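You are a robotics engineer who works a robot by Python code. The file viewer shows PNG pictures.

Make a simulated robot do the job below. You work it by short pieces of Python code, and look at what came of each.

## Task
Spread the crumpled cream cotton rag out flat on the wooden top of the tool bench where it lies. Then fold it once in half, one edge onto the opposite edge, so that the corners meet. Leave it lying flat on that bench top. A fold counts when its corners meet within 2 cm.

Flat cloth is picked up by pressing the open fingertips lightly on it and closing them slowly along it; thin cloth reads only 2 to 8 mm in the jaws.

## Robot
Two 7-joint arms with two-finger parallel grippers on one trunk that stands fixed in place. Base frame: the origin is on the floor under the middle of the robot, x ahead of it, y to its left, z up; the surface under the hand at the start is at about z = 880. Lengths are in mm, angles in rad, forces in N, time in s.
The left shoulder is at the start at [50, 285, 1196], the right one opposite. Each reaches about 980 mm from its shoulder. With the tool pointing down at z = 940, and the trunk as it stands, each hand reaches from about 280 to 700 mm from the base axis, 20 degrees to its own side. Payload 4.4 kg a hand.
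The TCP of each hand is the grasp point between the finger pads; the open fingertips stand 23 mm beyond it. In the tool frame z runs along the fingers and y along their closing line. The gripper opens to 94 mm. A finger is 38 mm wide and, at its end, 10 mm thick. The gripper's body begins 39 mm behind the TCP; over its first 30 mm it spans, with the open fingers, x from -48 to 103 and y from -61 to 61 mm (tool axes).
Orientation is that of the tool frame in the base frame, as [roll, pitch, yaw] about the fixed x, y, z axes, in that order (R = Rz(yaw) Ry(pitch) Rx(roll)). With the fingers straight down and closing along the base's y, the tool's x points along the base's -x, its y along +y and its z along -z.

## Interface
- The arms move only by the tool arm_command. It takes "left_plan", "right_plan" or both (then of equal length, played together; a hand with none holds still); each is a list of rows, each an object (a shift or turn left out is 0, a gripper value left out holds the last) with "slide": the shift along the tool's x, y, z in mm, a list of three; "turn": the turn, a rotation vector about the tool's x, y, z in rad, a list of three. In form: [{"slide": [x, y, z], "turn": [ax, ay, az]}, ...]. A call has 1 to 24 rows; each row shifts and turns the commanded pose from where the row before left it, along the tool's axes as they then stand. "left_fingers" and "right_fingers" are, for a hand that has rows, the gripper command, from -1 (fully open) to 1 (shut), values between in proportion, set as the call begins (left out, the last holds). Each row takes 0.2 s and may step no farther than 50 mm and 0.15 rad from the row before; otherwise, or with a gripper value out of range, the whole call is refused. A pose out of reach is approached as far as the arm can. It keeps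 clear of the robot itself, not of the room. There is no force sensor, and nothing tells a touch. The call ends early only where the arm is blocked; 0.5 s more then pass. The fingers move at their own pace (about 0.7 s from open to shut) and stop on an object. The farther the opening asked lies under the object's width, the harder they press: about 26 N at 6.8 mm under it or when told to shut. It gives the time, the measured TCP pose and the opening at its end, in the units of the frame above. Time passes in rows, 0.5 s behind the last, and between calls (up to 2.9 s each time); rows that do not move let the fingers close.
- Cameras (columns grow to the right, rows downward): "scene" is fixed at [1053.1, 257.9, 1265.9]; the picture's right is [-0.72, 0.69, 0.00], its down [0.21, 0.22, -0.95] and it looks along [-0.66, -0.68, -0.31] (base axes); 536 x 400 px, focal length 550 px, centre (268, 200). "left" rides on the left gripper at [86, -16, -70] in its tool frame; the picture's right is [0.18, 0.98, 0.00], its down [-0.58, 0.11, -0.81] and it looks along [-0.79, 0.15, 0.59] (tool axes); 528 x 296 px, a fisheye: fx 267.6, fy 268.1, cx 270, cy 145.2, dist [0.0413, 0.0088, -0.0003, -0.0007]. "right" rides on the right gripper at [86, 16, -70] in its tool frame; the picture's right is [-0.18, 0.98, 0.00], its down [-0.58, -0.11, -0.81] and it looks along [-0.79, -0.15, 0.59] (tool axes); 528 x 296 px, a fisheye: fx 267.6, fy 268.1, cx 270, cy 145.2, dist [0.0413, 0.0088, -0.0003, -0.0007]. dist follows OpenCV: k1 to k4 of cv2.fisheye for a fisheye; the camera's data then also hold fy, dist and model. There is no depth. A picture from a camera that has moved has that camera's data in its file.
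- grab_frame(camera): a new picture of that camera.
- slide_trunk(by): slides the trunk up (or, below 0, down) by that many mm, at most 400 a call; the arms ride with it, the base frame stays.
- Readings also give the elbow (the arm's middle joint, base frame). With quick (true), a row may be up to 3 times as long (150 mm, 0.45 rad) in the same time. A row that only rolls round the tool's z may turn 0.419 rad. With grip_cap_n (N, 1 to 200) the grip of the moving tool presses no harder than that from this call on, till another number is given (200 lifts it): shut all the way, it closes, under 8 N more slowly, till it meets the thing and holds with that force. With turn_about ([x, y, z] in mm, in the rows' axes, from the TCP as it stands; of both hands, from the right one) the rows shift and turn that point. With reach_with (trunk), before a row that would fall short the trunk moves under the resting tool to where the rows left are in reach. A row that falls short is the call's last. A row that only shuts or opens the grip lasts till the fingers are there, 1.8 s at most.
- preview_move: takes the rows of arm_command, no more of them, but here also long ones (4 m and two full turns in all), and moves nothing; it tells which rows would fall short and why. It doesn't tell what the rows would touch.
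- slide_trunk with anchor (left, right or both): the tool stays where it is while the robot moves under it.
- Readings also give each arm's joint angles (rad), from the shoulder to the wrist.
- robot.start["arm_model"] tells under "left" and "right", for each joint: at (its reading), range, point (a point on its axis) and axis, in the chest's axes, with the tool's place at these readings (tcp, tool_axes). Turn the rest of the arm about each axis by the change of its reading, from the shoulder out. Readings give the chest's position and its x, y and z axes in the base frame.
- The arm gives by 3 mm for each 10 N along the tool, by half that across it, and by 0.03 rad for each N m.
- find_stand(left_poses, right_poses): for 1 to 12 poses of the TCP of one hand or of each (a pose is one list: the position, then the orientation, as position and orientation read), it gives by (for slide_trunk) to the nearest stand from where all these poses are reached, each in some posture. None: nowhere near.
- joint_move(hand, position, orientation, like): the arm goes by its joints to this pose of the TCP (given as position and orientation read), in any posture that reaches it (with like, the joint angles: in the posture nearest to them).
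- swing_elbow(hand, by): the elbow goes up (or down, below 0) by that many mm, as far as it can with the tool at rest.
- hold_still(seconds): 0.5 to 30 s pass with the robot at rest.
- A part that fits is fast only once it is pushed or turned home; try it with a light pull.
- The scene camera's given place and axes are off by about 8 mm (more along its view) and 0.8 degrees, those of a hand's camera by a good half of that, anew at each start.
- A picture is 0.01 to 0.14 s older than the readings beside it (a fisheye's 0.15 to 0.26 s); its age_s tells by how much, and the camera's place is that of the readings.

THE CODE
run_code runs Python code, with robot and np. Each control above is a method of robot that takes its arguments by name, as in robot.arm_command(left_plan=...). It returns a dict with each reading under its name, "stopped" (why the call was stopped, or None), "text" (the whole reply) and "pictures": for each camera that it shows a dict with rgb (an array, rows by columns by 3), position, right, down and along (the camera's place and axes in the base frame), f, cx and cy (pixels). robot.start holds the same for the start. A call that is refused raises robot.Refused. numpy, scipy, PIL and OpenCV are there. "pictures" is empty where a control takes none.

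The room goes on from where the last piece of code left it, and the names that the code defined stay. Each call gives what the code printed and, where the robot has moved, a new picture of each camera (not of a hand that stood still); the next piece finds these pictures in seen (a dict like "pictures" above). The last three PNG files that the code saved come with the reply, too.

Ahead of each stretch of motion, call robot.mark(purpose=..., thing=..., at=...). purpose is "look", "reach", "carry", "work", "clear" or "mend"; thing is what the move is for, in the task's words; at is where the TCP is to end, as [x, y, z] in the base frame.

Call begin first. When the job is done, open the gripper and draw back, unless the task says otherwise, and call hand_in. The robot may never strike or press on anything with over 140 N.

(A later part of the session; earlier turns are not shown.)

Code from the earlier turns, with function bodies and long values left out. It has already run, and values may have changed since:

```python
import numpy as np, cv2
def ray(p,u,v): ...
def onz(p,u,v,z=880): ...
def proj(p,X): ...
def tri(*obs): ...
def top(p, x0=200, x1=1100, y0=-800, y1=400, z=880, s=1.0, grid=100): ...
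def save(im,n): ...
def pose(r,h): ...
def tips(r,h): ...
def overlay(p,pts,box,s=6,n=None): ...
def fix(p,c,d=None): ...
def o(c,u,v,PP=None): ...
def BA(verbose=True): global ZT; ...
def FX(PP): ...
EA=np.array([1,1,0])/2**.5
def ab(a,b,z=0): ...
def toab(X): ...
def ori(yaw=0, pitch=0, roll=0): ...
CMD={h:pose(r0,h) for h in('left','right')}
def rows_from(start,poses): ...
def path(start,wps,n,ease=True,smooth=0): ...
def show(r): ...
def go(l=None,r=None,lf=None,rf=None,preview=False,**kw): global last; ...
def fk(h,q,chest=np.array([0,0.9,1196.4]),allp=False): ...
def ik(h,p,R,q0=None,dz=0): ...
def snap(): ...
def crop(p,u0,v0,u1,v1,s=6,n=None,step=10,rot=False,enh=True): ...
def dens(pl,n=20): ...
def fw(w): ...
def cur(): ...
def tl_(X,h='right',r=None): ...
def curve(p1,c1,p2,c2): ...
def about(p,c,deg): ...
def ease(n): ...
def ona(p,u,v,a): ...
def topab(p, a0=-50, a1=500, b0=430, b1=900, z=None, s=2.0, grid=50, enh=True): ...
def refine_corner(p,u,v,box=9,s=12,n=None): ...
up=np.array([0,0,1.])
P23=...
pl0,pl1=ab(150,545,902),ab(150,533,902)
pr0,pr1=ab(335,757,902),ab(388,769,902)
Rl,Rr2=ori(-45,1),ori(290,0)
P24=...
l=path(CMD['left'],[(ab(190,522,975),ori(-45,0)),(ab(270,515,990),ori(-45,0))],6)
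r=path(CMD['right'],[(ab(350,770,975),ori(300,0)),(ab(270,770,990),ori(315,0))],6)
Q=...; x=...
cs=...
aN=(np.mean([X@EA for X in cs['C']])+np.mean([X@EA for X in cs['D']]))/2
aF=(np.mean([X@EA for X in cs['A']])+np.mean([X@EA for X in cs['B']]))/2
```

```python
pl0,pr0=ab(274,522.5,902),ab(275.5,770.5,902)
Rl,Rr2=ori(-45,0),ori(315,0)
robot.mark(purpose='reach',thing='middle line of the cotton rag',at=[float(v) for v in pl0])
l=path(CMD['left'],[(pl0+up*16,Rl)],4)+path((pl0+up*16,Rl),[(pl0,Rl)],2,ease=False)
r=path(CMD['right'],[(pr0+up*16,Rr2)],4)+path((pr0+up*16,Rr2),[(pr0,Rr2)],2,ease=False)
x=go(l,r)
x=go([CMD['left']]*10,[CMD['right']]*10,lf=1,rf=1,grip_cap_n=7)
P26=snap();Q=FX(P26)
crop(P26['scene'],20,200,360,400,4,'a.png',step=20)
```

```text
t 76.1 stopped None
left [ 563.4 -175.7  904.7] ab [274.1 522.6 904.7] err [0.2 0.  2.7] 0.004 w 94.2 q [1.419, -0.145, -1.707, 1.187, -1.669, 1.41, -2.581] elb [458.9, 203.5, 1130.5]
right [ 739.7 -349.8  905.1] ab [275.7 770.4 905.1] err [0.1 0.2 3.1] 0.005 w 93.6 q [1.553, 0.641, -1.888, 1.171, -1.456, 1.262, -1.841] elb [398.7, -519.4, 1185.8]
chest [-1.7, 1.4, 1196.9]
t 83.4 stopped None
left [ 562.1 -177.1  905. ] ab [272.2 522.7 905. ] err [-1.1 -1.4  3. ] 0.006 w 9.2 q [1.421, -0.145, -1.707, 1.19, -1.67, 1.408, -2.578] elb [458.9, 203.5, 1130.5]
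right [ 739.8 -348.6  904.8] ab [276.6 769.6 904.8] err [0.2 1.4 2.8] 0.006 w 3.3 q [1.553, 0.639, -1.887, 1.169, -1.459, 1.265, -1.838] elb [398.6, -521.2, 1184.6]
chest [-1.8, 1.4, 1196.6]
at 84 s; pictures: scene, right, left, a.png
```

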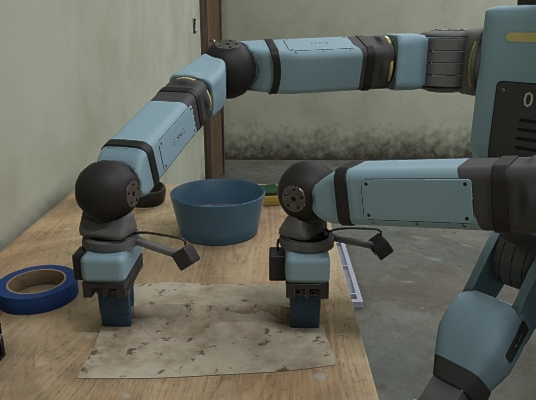

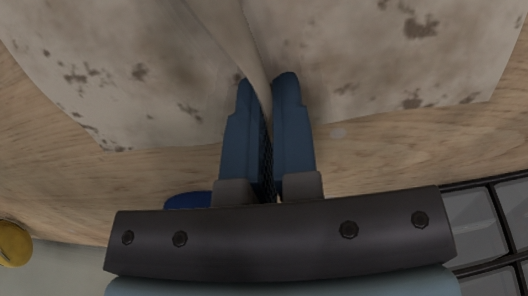

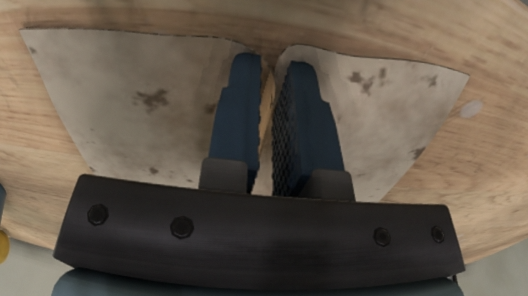

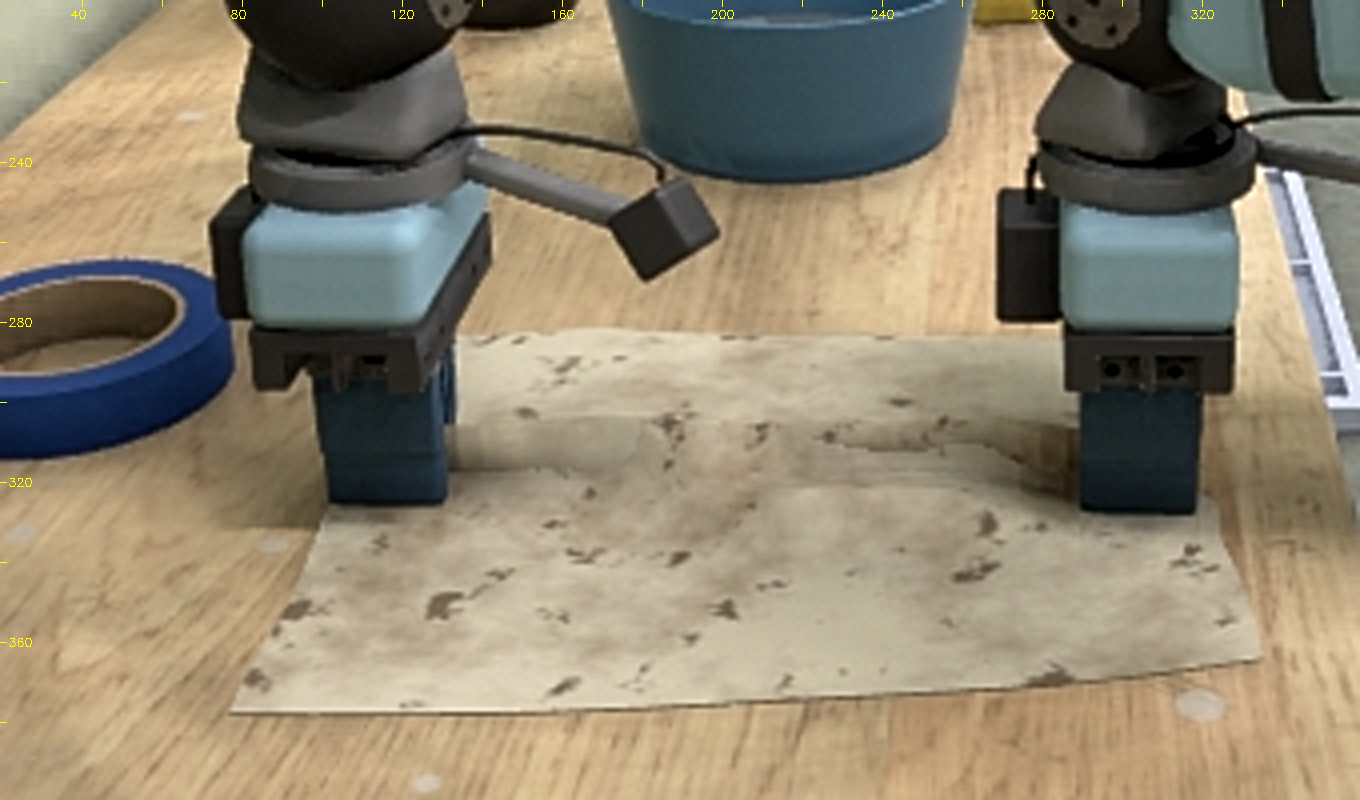

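```python
cs={'A':[onz(Q['scene'],77.5,378,881),onz(Q['right'],490,101,881)],'B':[onz(Q['right'],104,151,881)],'D':[onz(Q['scene'],334.7,364.5,881),onz(Q['left'],470.5,76,881)],'C':[onz(Q['left'],19.5,30,881)]}
for k,v in cs.items(): print(k,[toab(X) for X in v])
crop(P26['left'],170,20,380,200,6,'a.png',rot=True)
crop(P26['right'],150,0,360,200,6,'b.png',rot=True)
save(topab(Q['scene']),'c.png')
```

```text
A [array([396.5, 785.6, 881. ]), array([395.5, 786.5, 881. ])]
B [array([156. , 790.2, 881. ])]
D [array([367.7, 490.6, 881. ]), array([364.1, 489.4, 881. ])]
C [array([165.4, 496.8, 881. ])]
at 84 s; pictures: a.png, b.png, c.png
```

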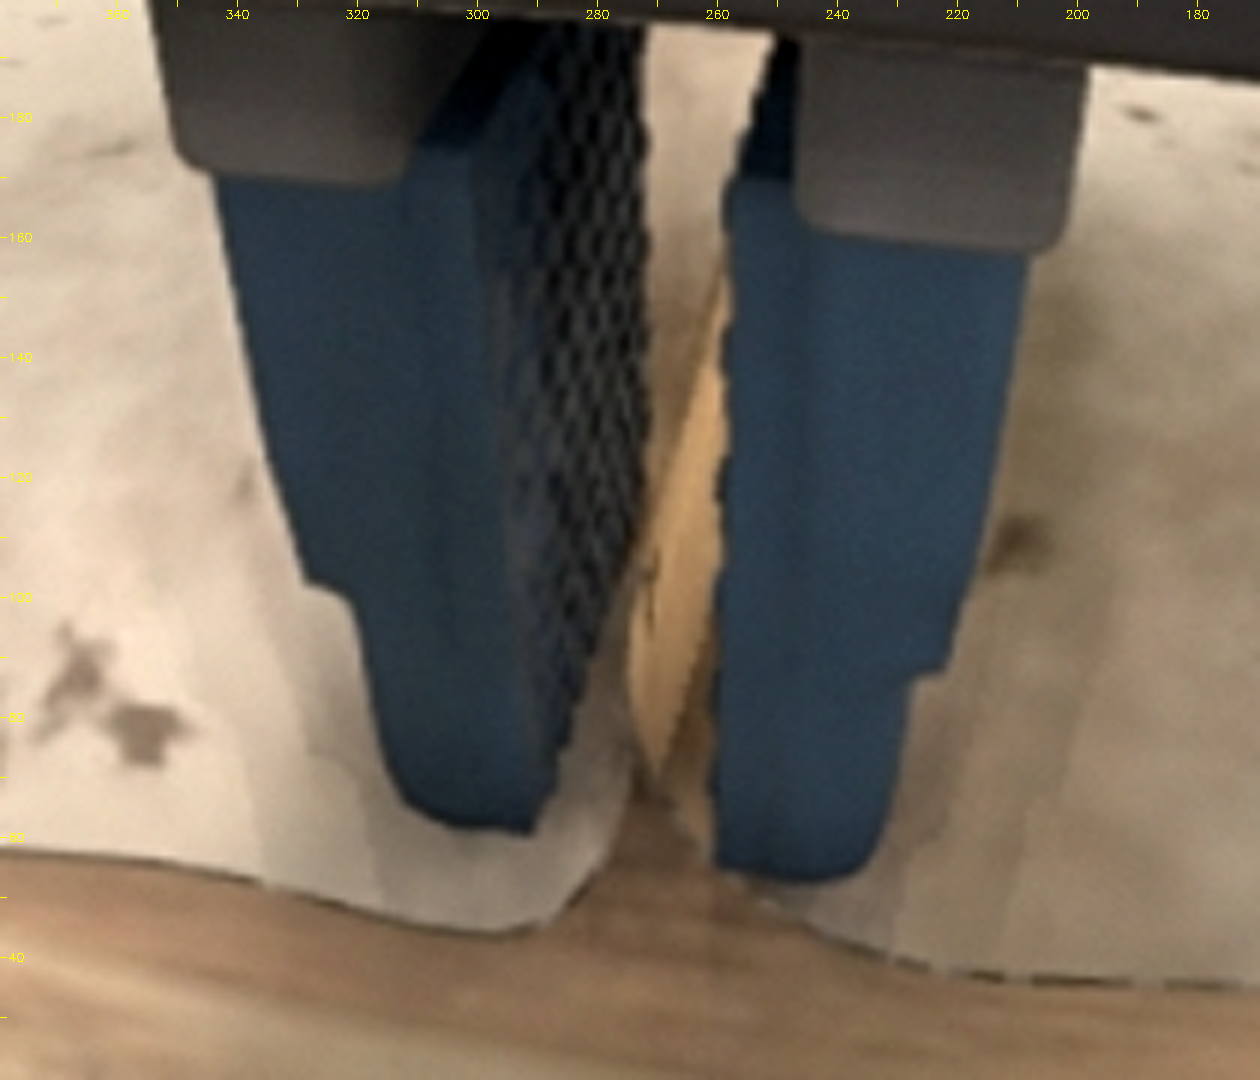

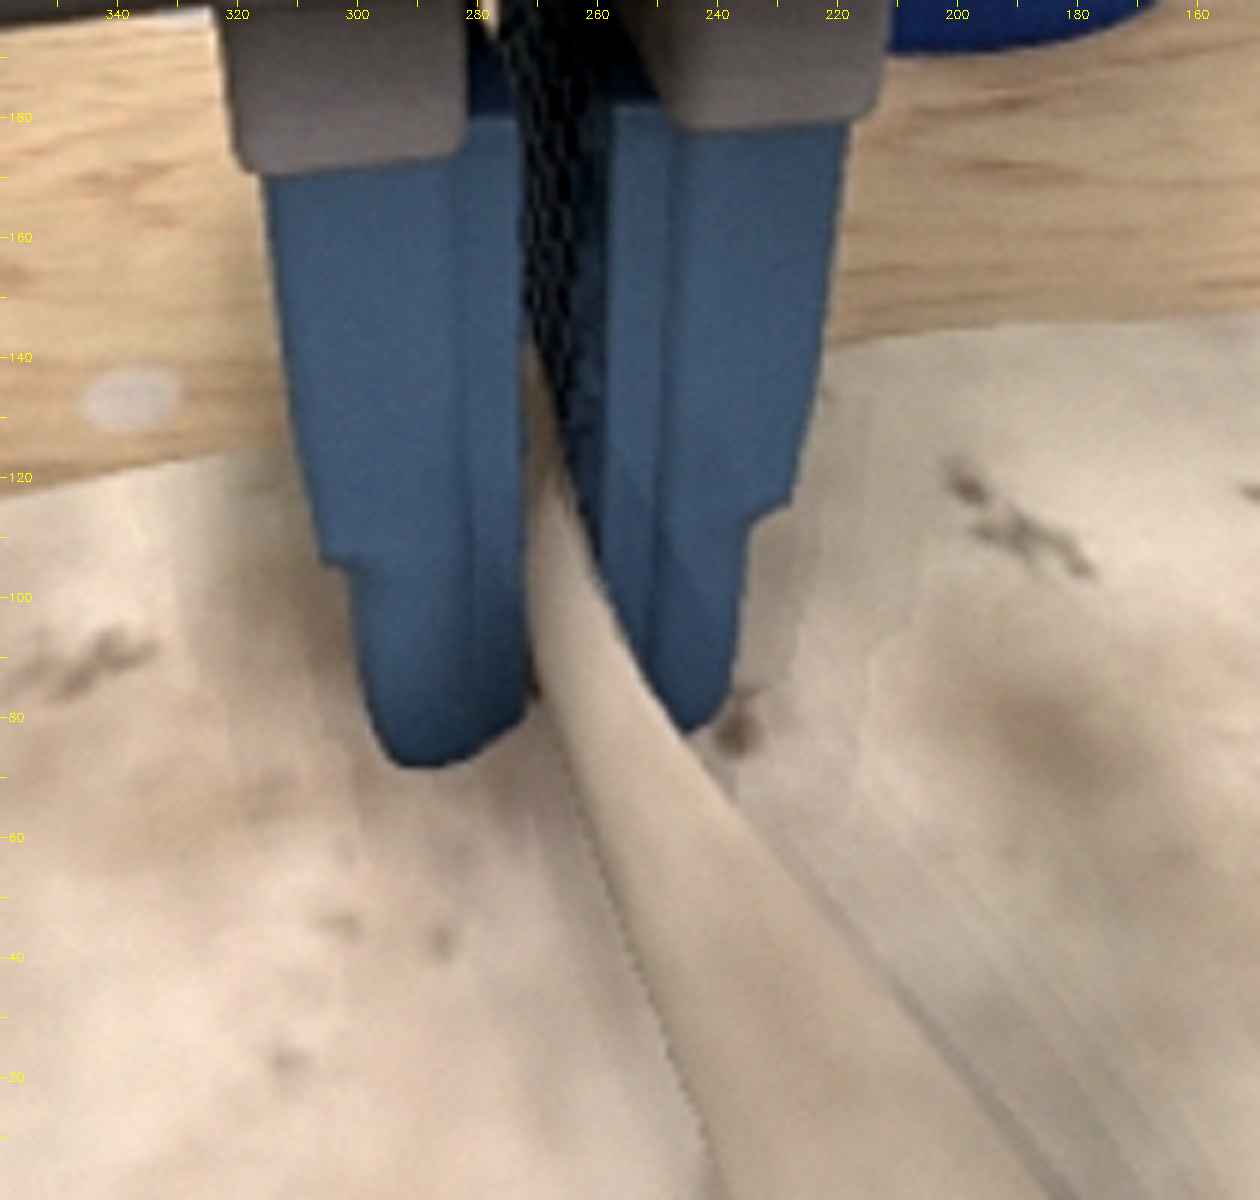

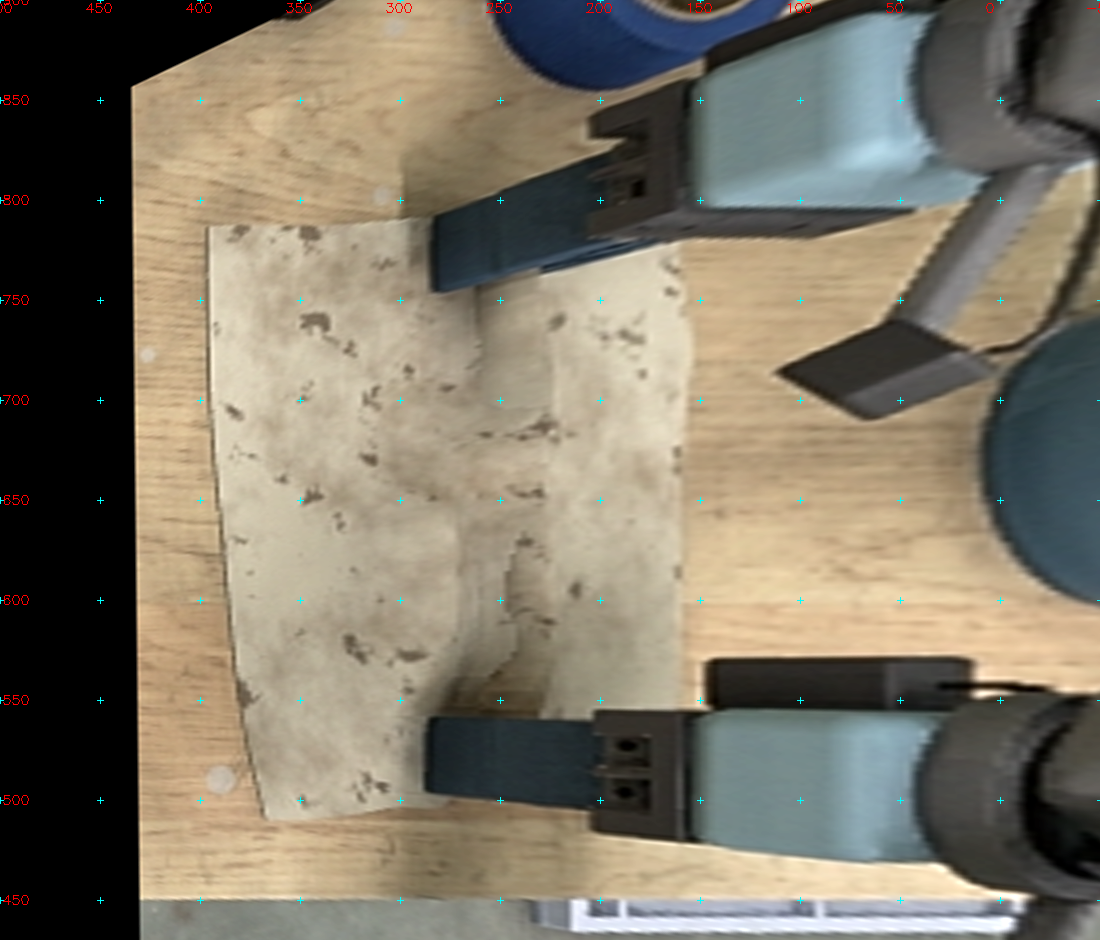

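```python
pl1,pr1=ab(305,523,1035),ab(305,770,1048)
robot.mark(purpose='work',thing='cotton rag',at=[float(v) for v in pl1])
l=[CMD['left']]+path(CMD['left'],[(ab(276,523,975),Rl),(pl1,Rl)],8)
r=[CMD['right']]+path(CMD['right'],[(ab(277,770,982),Rr2),(pr1,Rr2)],8)
x=go(l,r,lf=1,rf=1,grip_cap_n=15)
P27=snap();Q=FX(P27)
crop(P27['scene'],20,180,360,400,4,'a.png',step=20)
crop(P27['left'],140,0,420,200,5,'b.png',rot=True)
crop(P27['right'],130,0,400,200,5,'c.png',rot=True)
```

```text
t 86.0 stopped None
left [ 585.1 -153.3 1035.9] ab [ 305.3  522.1 1035.9] err [-0.4  0.8  0.9] 0.006 w 3.0 q [1.585, -0.087, -1.59, 1.234, -1.552, 1.559, -2.611] elb [465.5, 227.8, 1203.3]
right [ 760.1 -327.5 1050.7] ab [ 305.9  769.  1050.7] err [-0.   1.3  2.7] 0.007 w 2.9 q [1.726, 0.604, -1.829, 1.148, -1.389, 1.468, -1.838] elb [405.0, -509.6, 1250.2]
chest [0.8, -0.3, 1199.1]
at 86 s; pictures: scene, right, left, a.png, b.png, c.png
```

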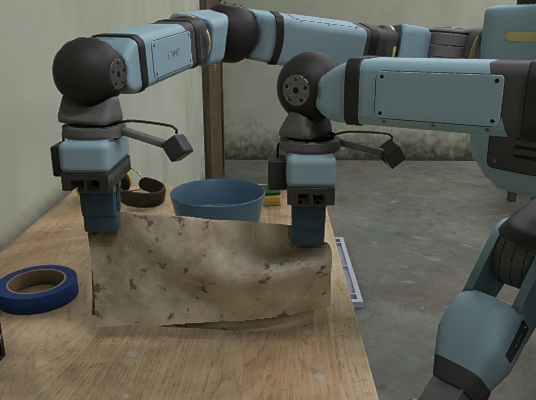

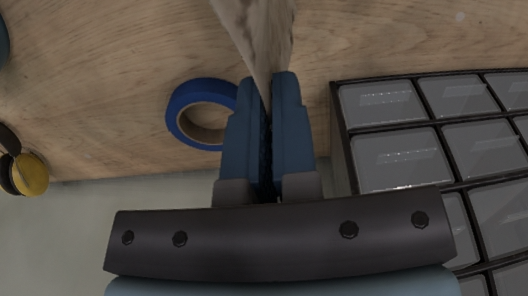

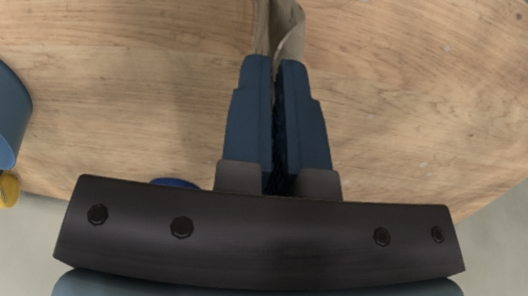

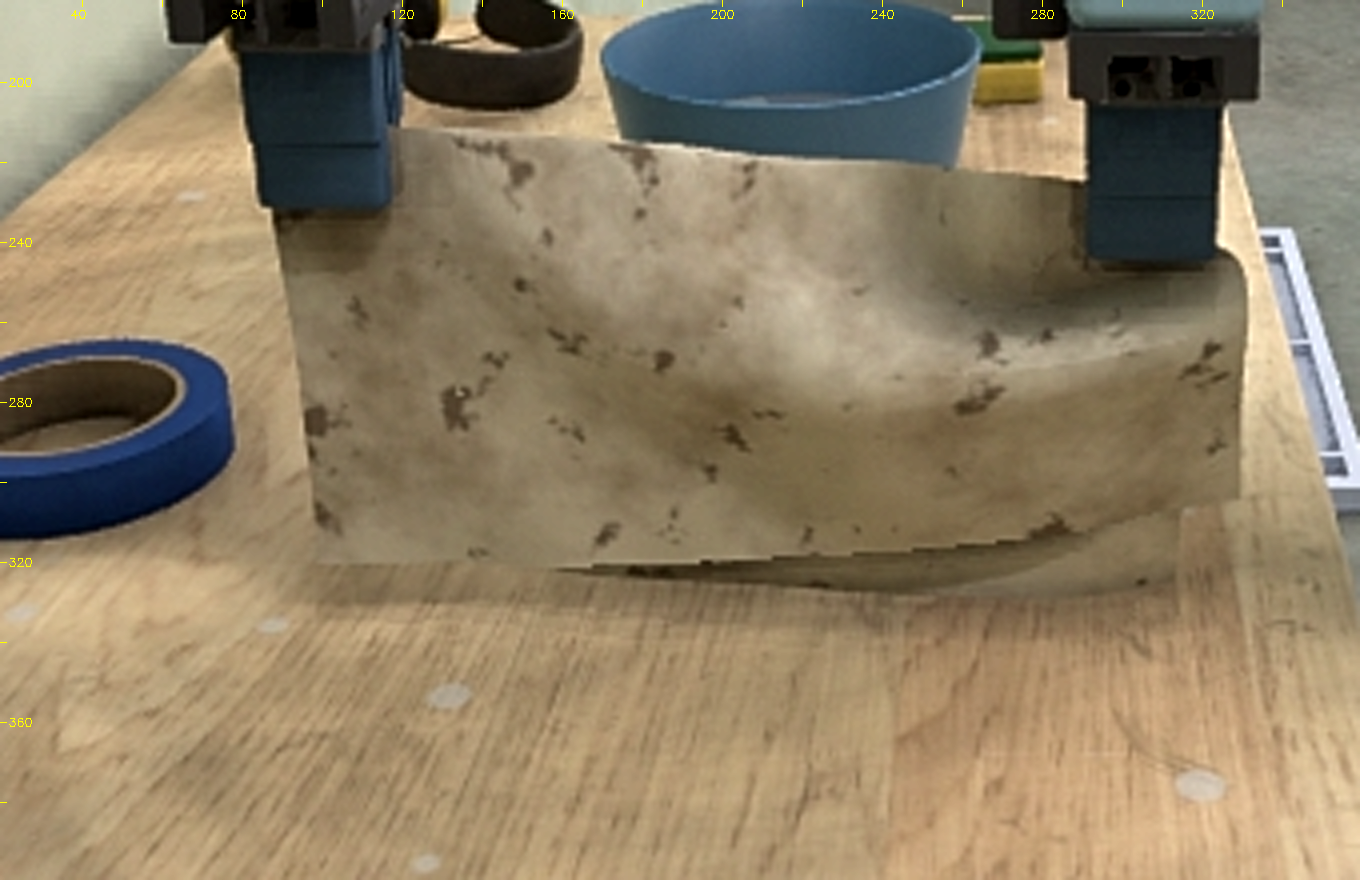

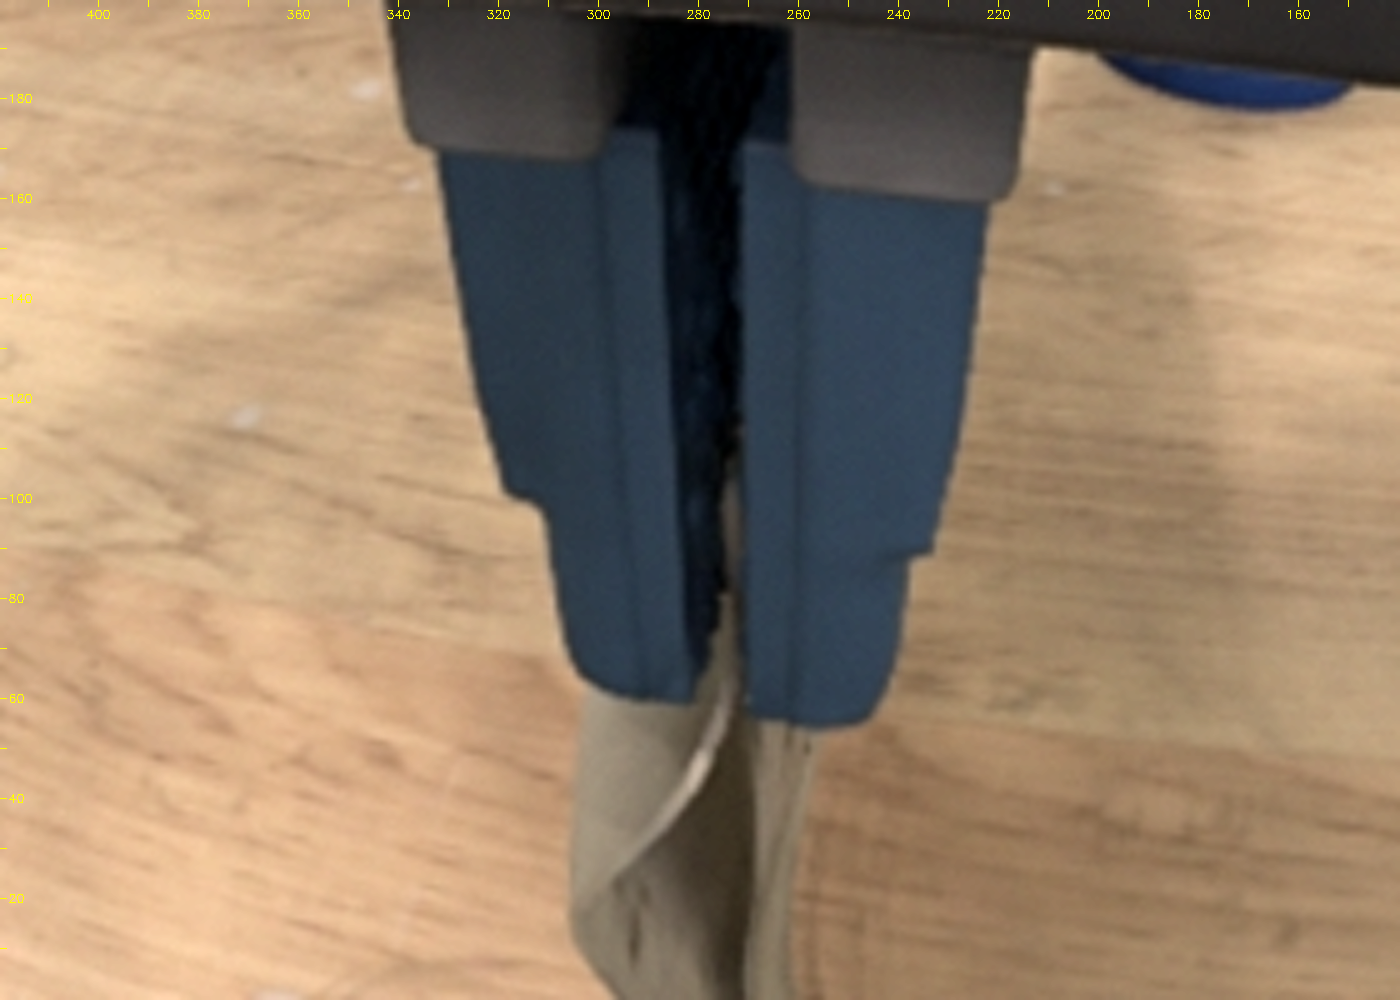

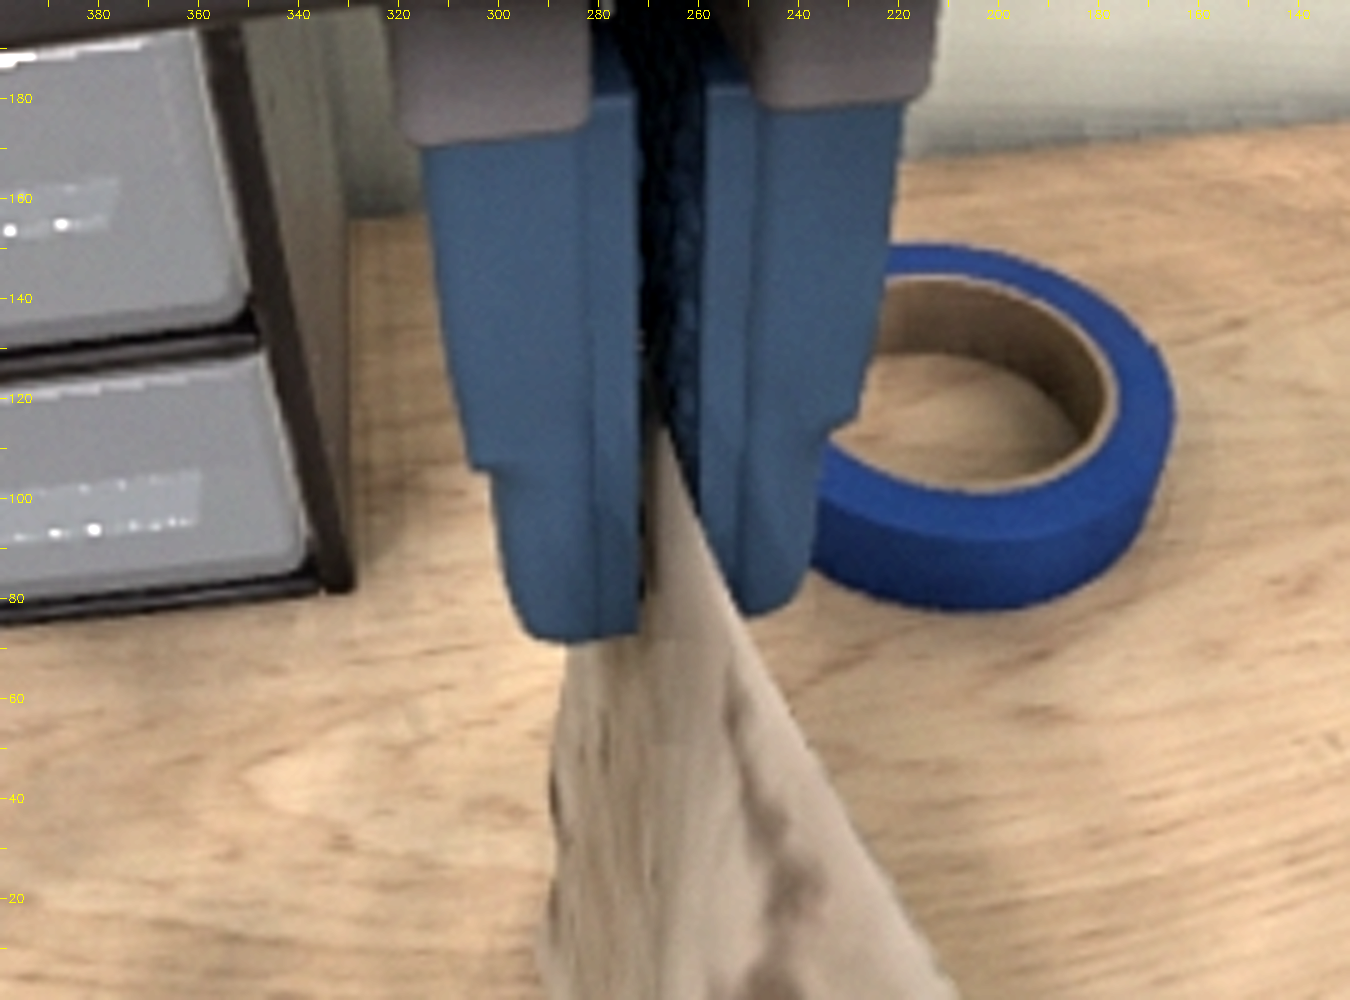

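```python
def laypath(aend,roll,pitl):
    n=13;l=[];r=[]
    for s in ease(n):
        a=305+(aend-305)*s
        zl=np.interp(s,[0,.12,.85,1],[1035,1010,922,913]);zr=np.interp(s,[0,.12,.88,1],[1048,1022,921,913])
        k=np.clip((s-.2)/.8,0,1)
        l.append((ab(a,523-2*k,zl),ori(-45,pitl*k,roll*k)));r.append((ab(a-8*k,770,zr),ori(315,0,22*k)))
    return l,r
for aend,roll,pit in[(145,20,4),(150,15,4),(150,10,5)]:
    l,r=laypath(aend,roll,pit);x=go(l,r,preview=True)
    if 'every row' in x['text']: break
print(aend,roll,pit)
if 'every row' in x['text']:
    robot.mark(purpose='work',thing='cotton rag',at=[float(v) for v in l[-1][0]])
    x=go(l,r)
    P28=snap();Q=FX(P28)
    crop(P28['scene'],20,200,360,400,4,'a.png',step=20)
    save(topab(Q['scene']),'b.png')
```

```text
every row is in reach
145 20 4
t 90.4 stopped None
left [ 471.  -265.3  911.9] ab [145.5 520.6 911.9] err [ 0.1  0.6 -1.1] 0.002 w 3.0 q [1.384, -0.412, -1.726, 1.176, -1.988, 1.644, -2.297] elb [420.6, 96.1, 1120.6]
right [ 641.3 -446.2  914.4] ab [138.  769.  914.4] err [-0.   1.4  1.4] 0.005 w 2.9 q [1.543, 1.112, -1.848, 1.602, -1.459, 0.899, -1.925] elb [255.9, -652.6, 1184.8]
chest [0.7, -0.6, 1195.5]
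at 90 s; pictures: scene, right, left, a.png, b.png
```

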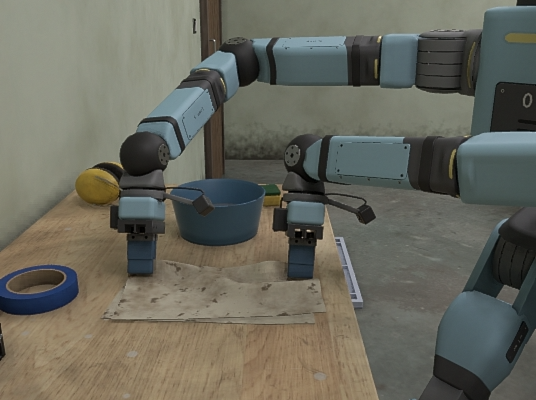

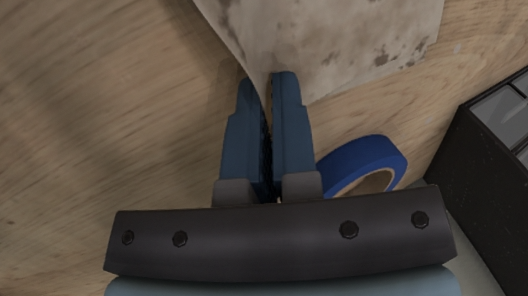

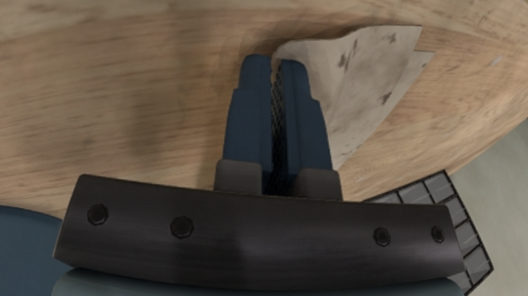

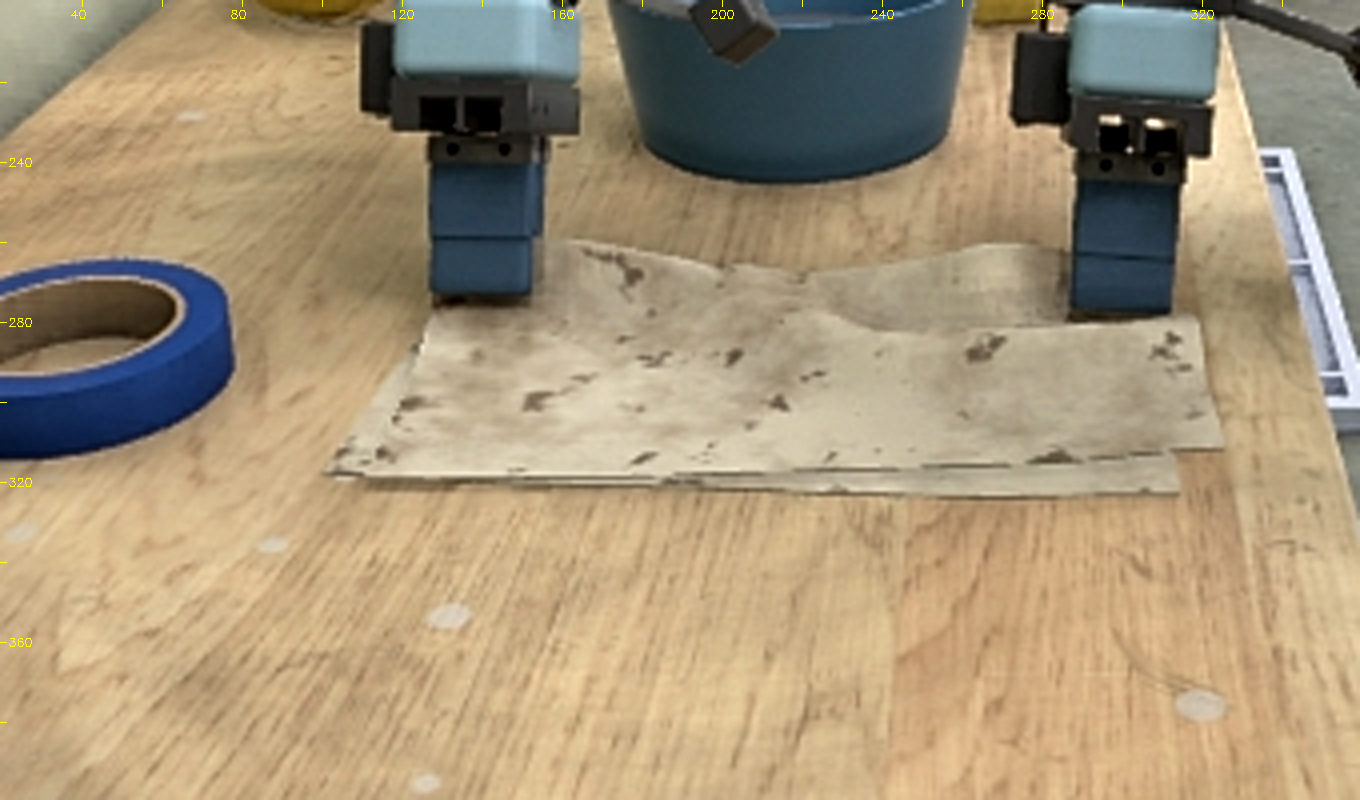

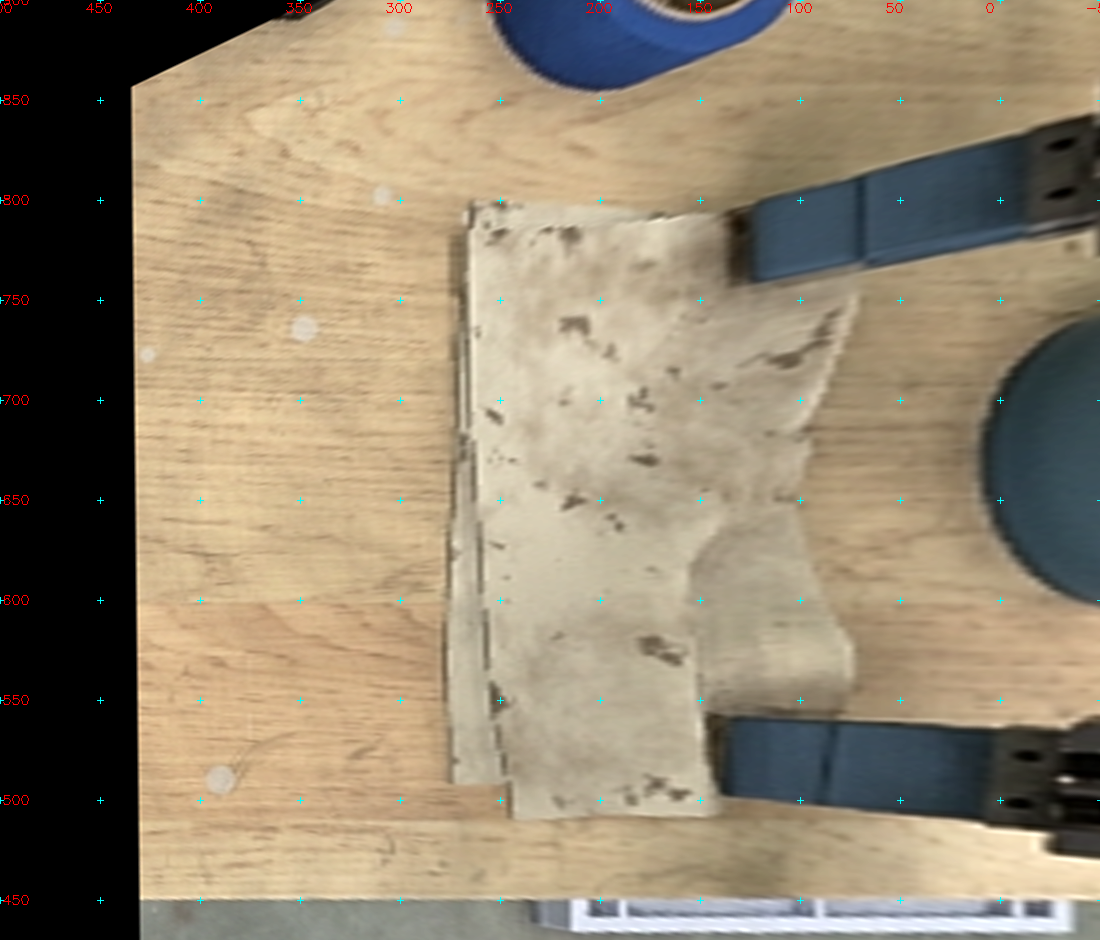

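```python
pl,Rl_=CMD['left'];pr_,Rr_=CMD['right']
robot.mark(purpose='clear',thing='cotton rag',at=[float(v) for v in ab(165,500,1000)])
l=[CMD['left']]*2+path(CMD['left'],[(pl-Rl_[:,2]*35+ab(0,-3),ori(-45,5,15)),(ab(165,500,1000),ori(-45,0,0))],7)
r=[CMD['right']]*2+path(CMD['right'],[(pr_-Rr_[:,2]*35,ori(315,0,17)),(ab(150,745,1010),ori(315,0,0))],7)
x=go(l,r,preview=True)
if 'every row' in x['text']:
    x=go(l,r,lf=fw(24),rf=fw(24),grip_cap_n=200)
    P29=snap();Q=FX(P29)
    crop(P29['scene'],70,230,350,350,5,'a.png',step=20)
    save(topab(Q['scene']),'b.png');save(topab(Q['left']),'c.png')
```

```text
every row is in reach
t 93.3 stopped None
left [ 469.1 -238.5  998.7] ab [163.1 500.3 998.7] err [-1.1 -1.6 -1.3] 0.002 w 23.8 q [1.386, -0.251, -1.463, 1.328, -1.784, 1.674, -2.37] elb [444.1, 162.7, 1122.6]
right [ 633.3 -420.4 1010.3] ab [ 150.5  745.1 1010.3] err [0.4 0.3 0.3] 0.004 w 23.8 q [1.737, 0.991, -1.854, 1.607, -1.489, 1.419, -1.758] elb [292.9, -626.1, 1228.6]
chest [0.4, -0.7, 1195.2]
at 93 s; pictures: scene, right, left, a.png, b.png, c.png
```

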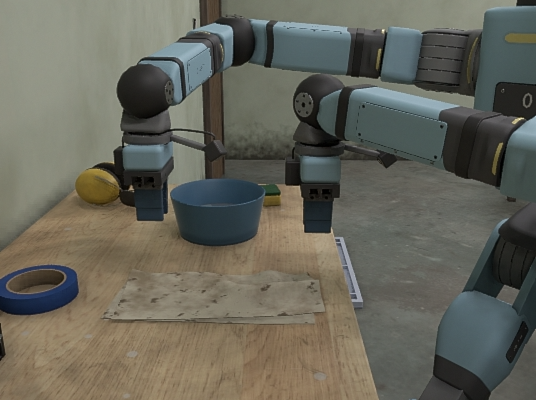

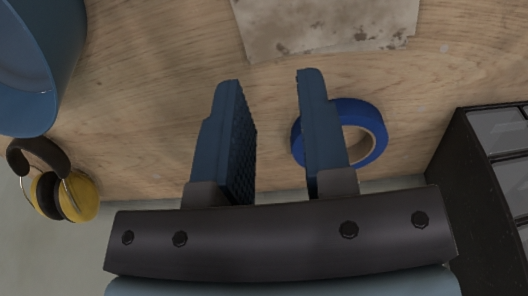

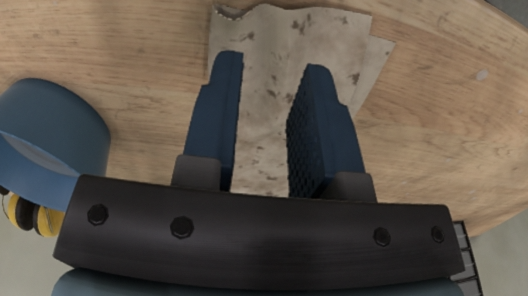

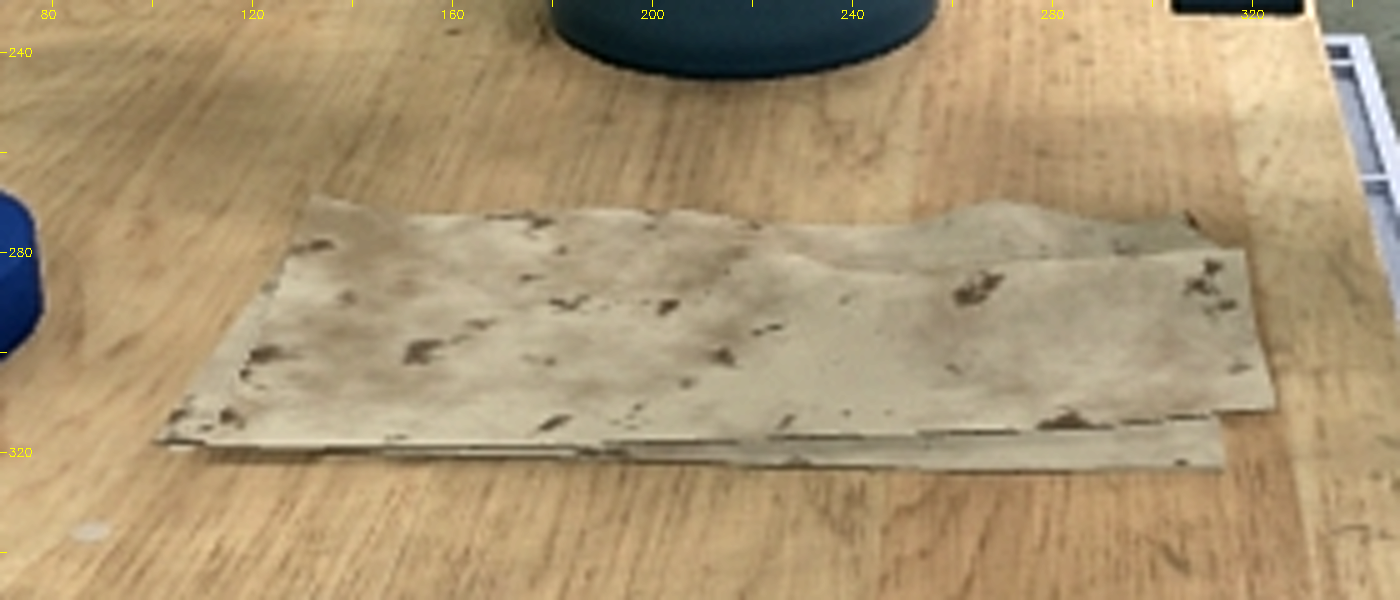

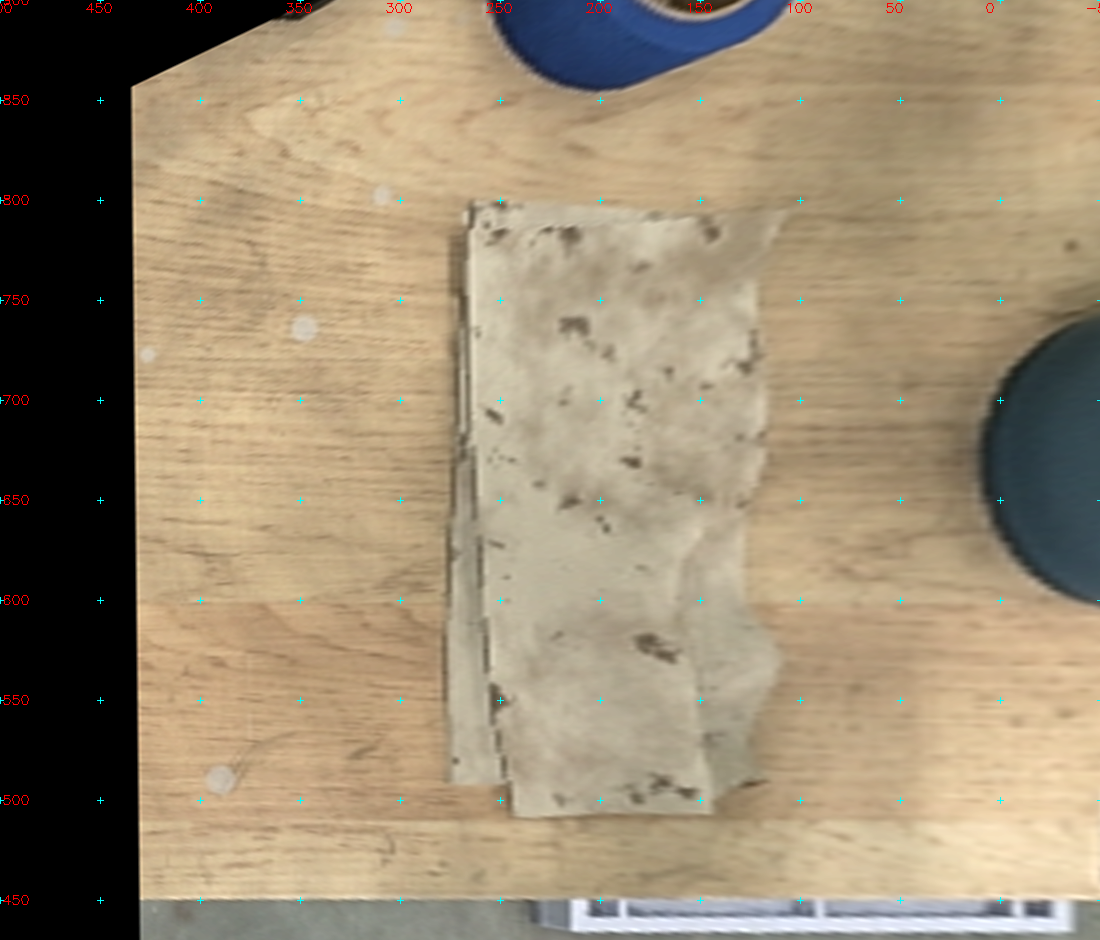

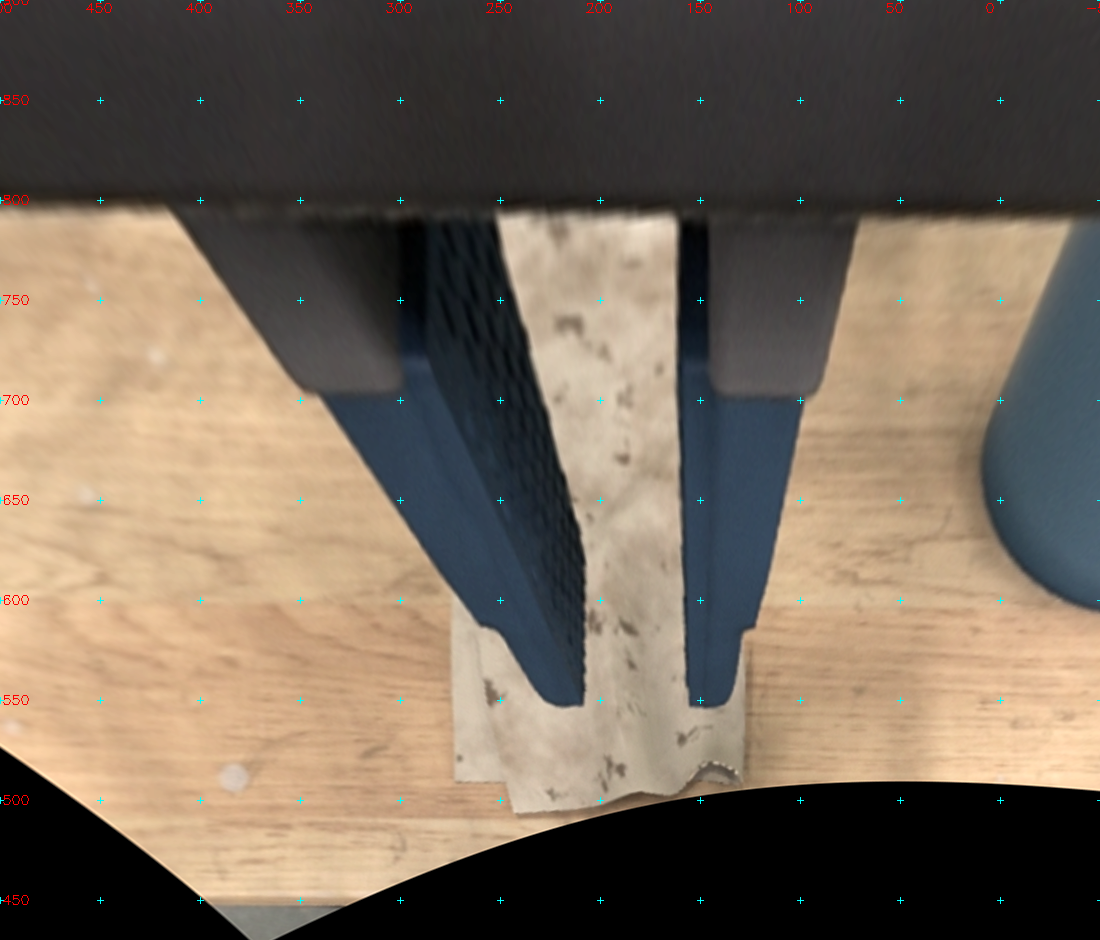

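```python
Dn=onz(Q['left'],372.5,14.5,883);Cn=onz(Q['left'],395.5,42,881)
print(toab(Dn),toab(Cn),toab(onz(Q['scene'],324.5,311.5,883)),toab(onz(Q['scene'],314.5,323.3,881)))
Rl=ori(-45,-2)
pl0=ab(220,486,902.5);pl1=pl0+ab(28,13)
robot.mark(purpose='work',thing='top corner of the folded rag',at=[float(v) for v in pl1])
l=path(CMD['left'],[(pl0+up*16,Rl)],5)+path((pl0+up*16,Rl),[(pl0,Rl)],2,ease=False)+[(pl0,Rl)]+path((pl0,Rl),[(pl1,Rl)],6)+[(pl1,Rl)]+path((pl1,Rl),[(pl1+up*25,Rl),(pl1+ab(0,-22,62),ori(-45,0))],4)
x=go(l,preview=True)
if 'every row' in x['text']:
    x=go(l)
    P30=snap();Q=FX(P30)
    crop(P30['scene'],70,230,350,350,5,'a.png',step=20)
    save(topab(Q['scene']),'b.png');crop(P30['left'],100,0,420,200,5,'c.png',rot=True)
```

```text
[242.1 491.5 883. ] [272.3 509.  881. ] [247.2 492.2 883. ] [275.2 508.  881. ]
every row is in reach
t 97.5 stopped None
left [ 512.3 -161.   965.4] ab [248.4 476.1 965.4] err [-0.4  0.9  0.9] 0.005 w 23.8 q [1.356, -0.07, -1.499, 1.429, -1.798, 1.623, -2.445] elb [459.7, 237.0, 1111.7]
right [ 633.6 -420.  1010.4] ab [ 151.   745.  1010.4] err [0.7 0.7 0.4] 0.005 w 23.8 q [1.733, 0.991, -1.854, 1.607, -1.489, 1.415, -1.758] elb [294.2, -627.1, 1230.4]
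chest [-0.8, -0.6, 1196.1]
at 97 s; pictures: scene, left, a.png, b.png, c.png
```

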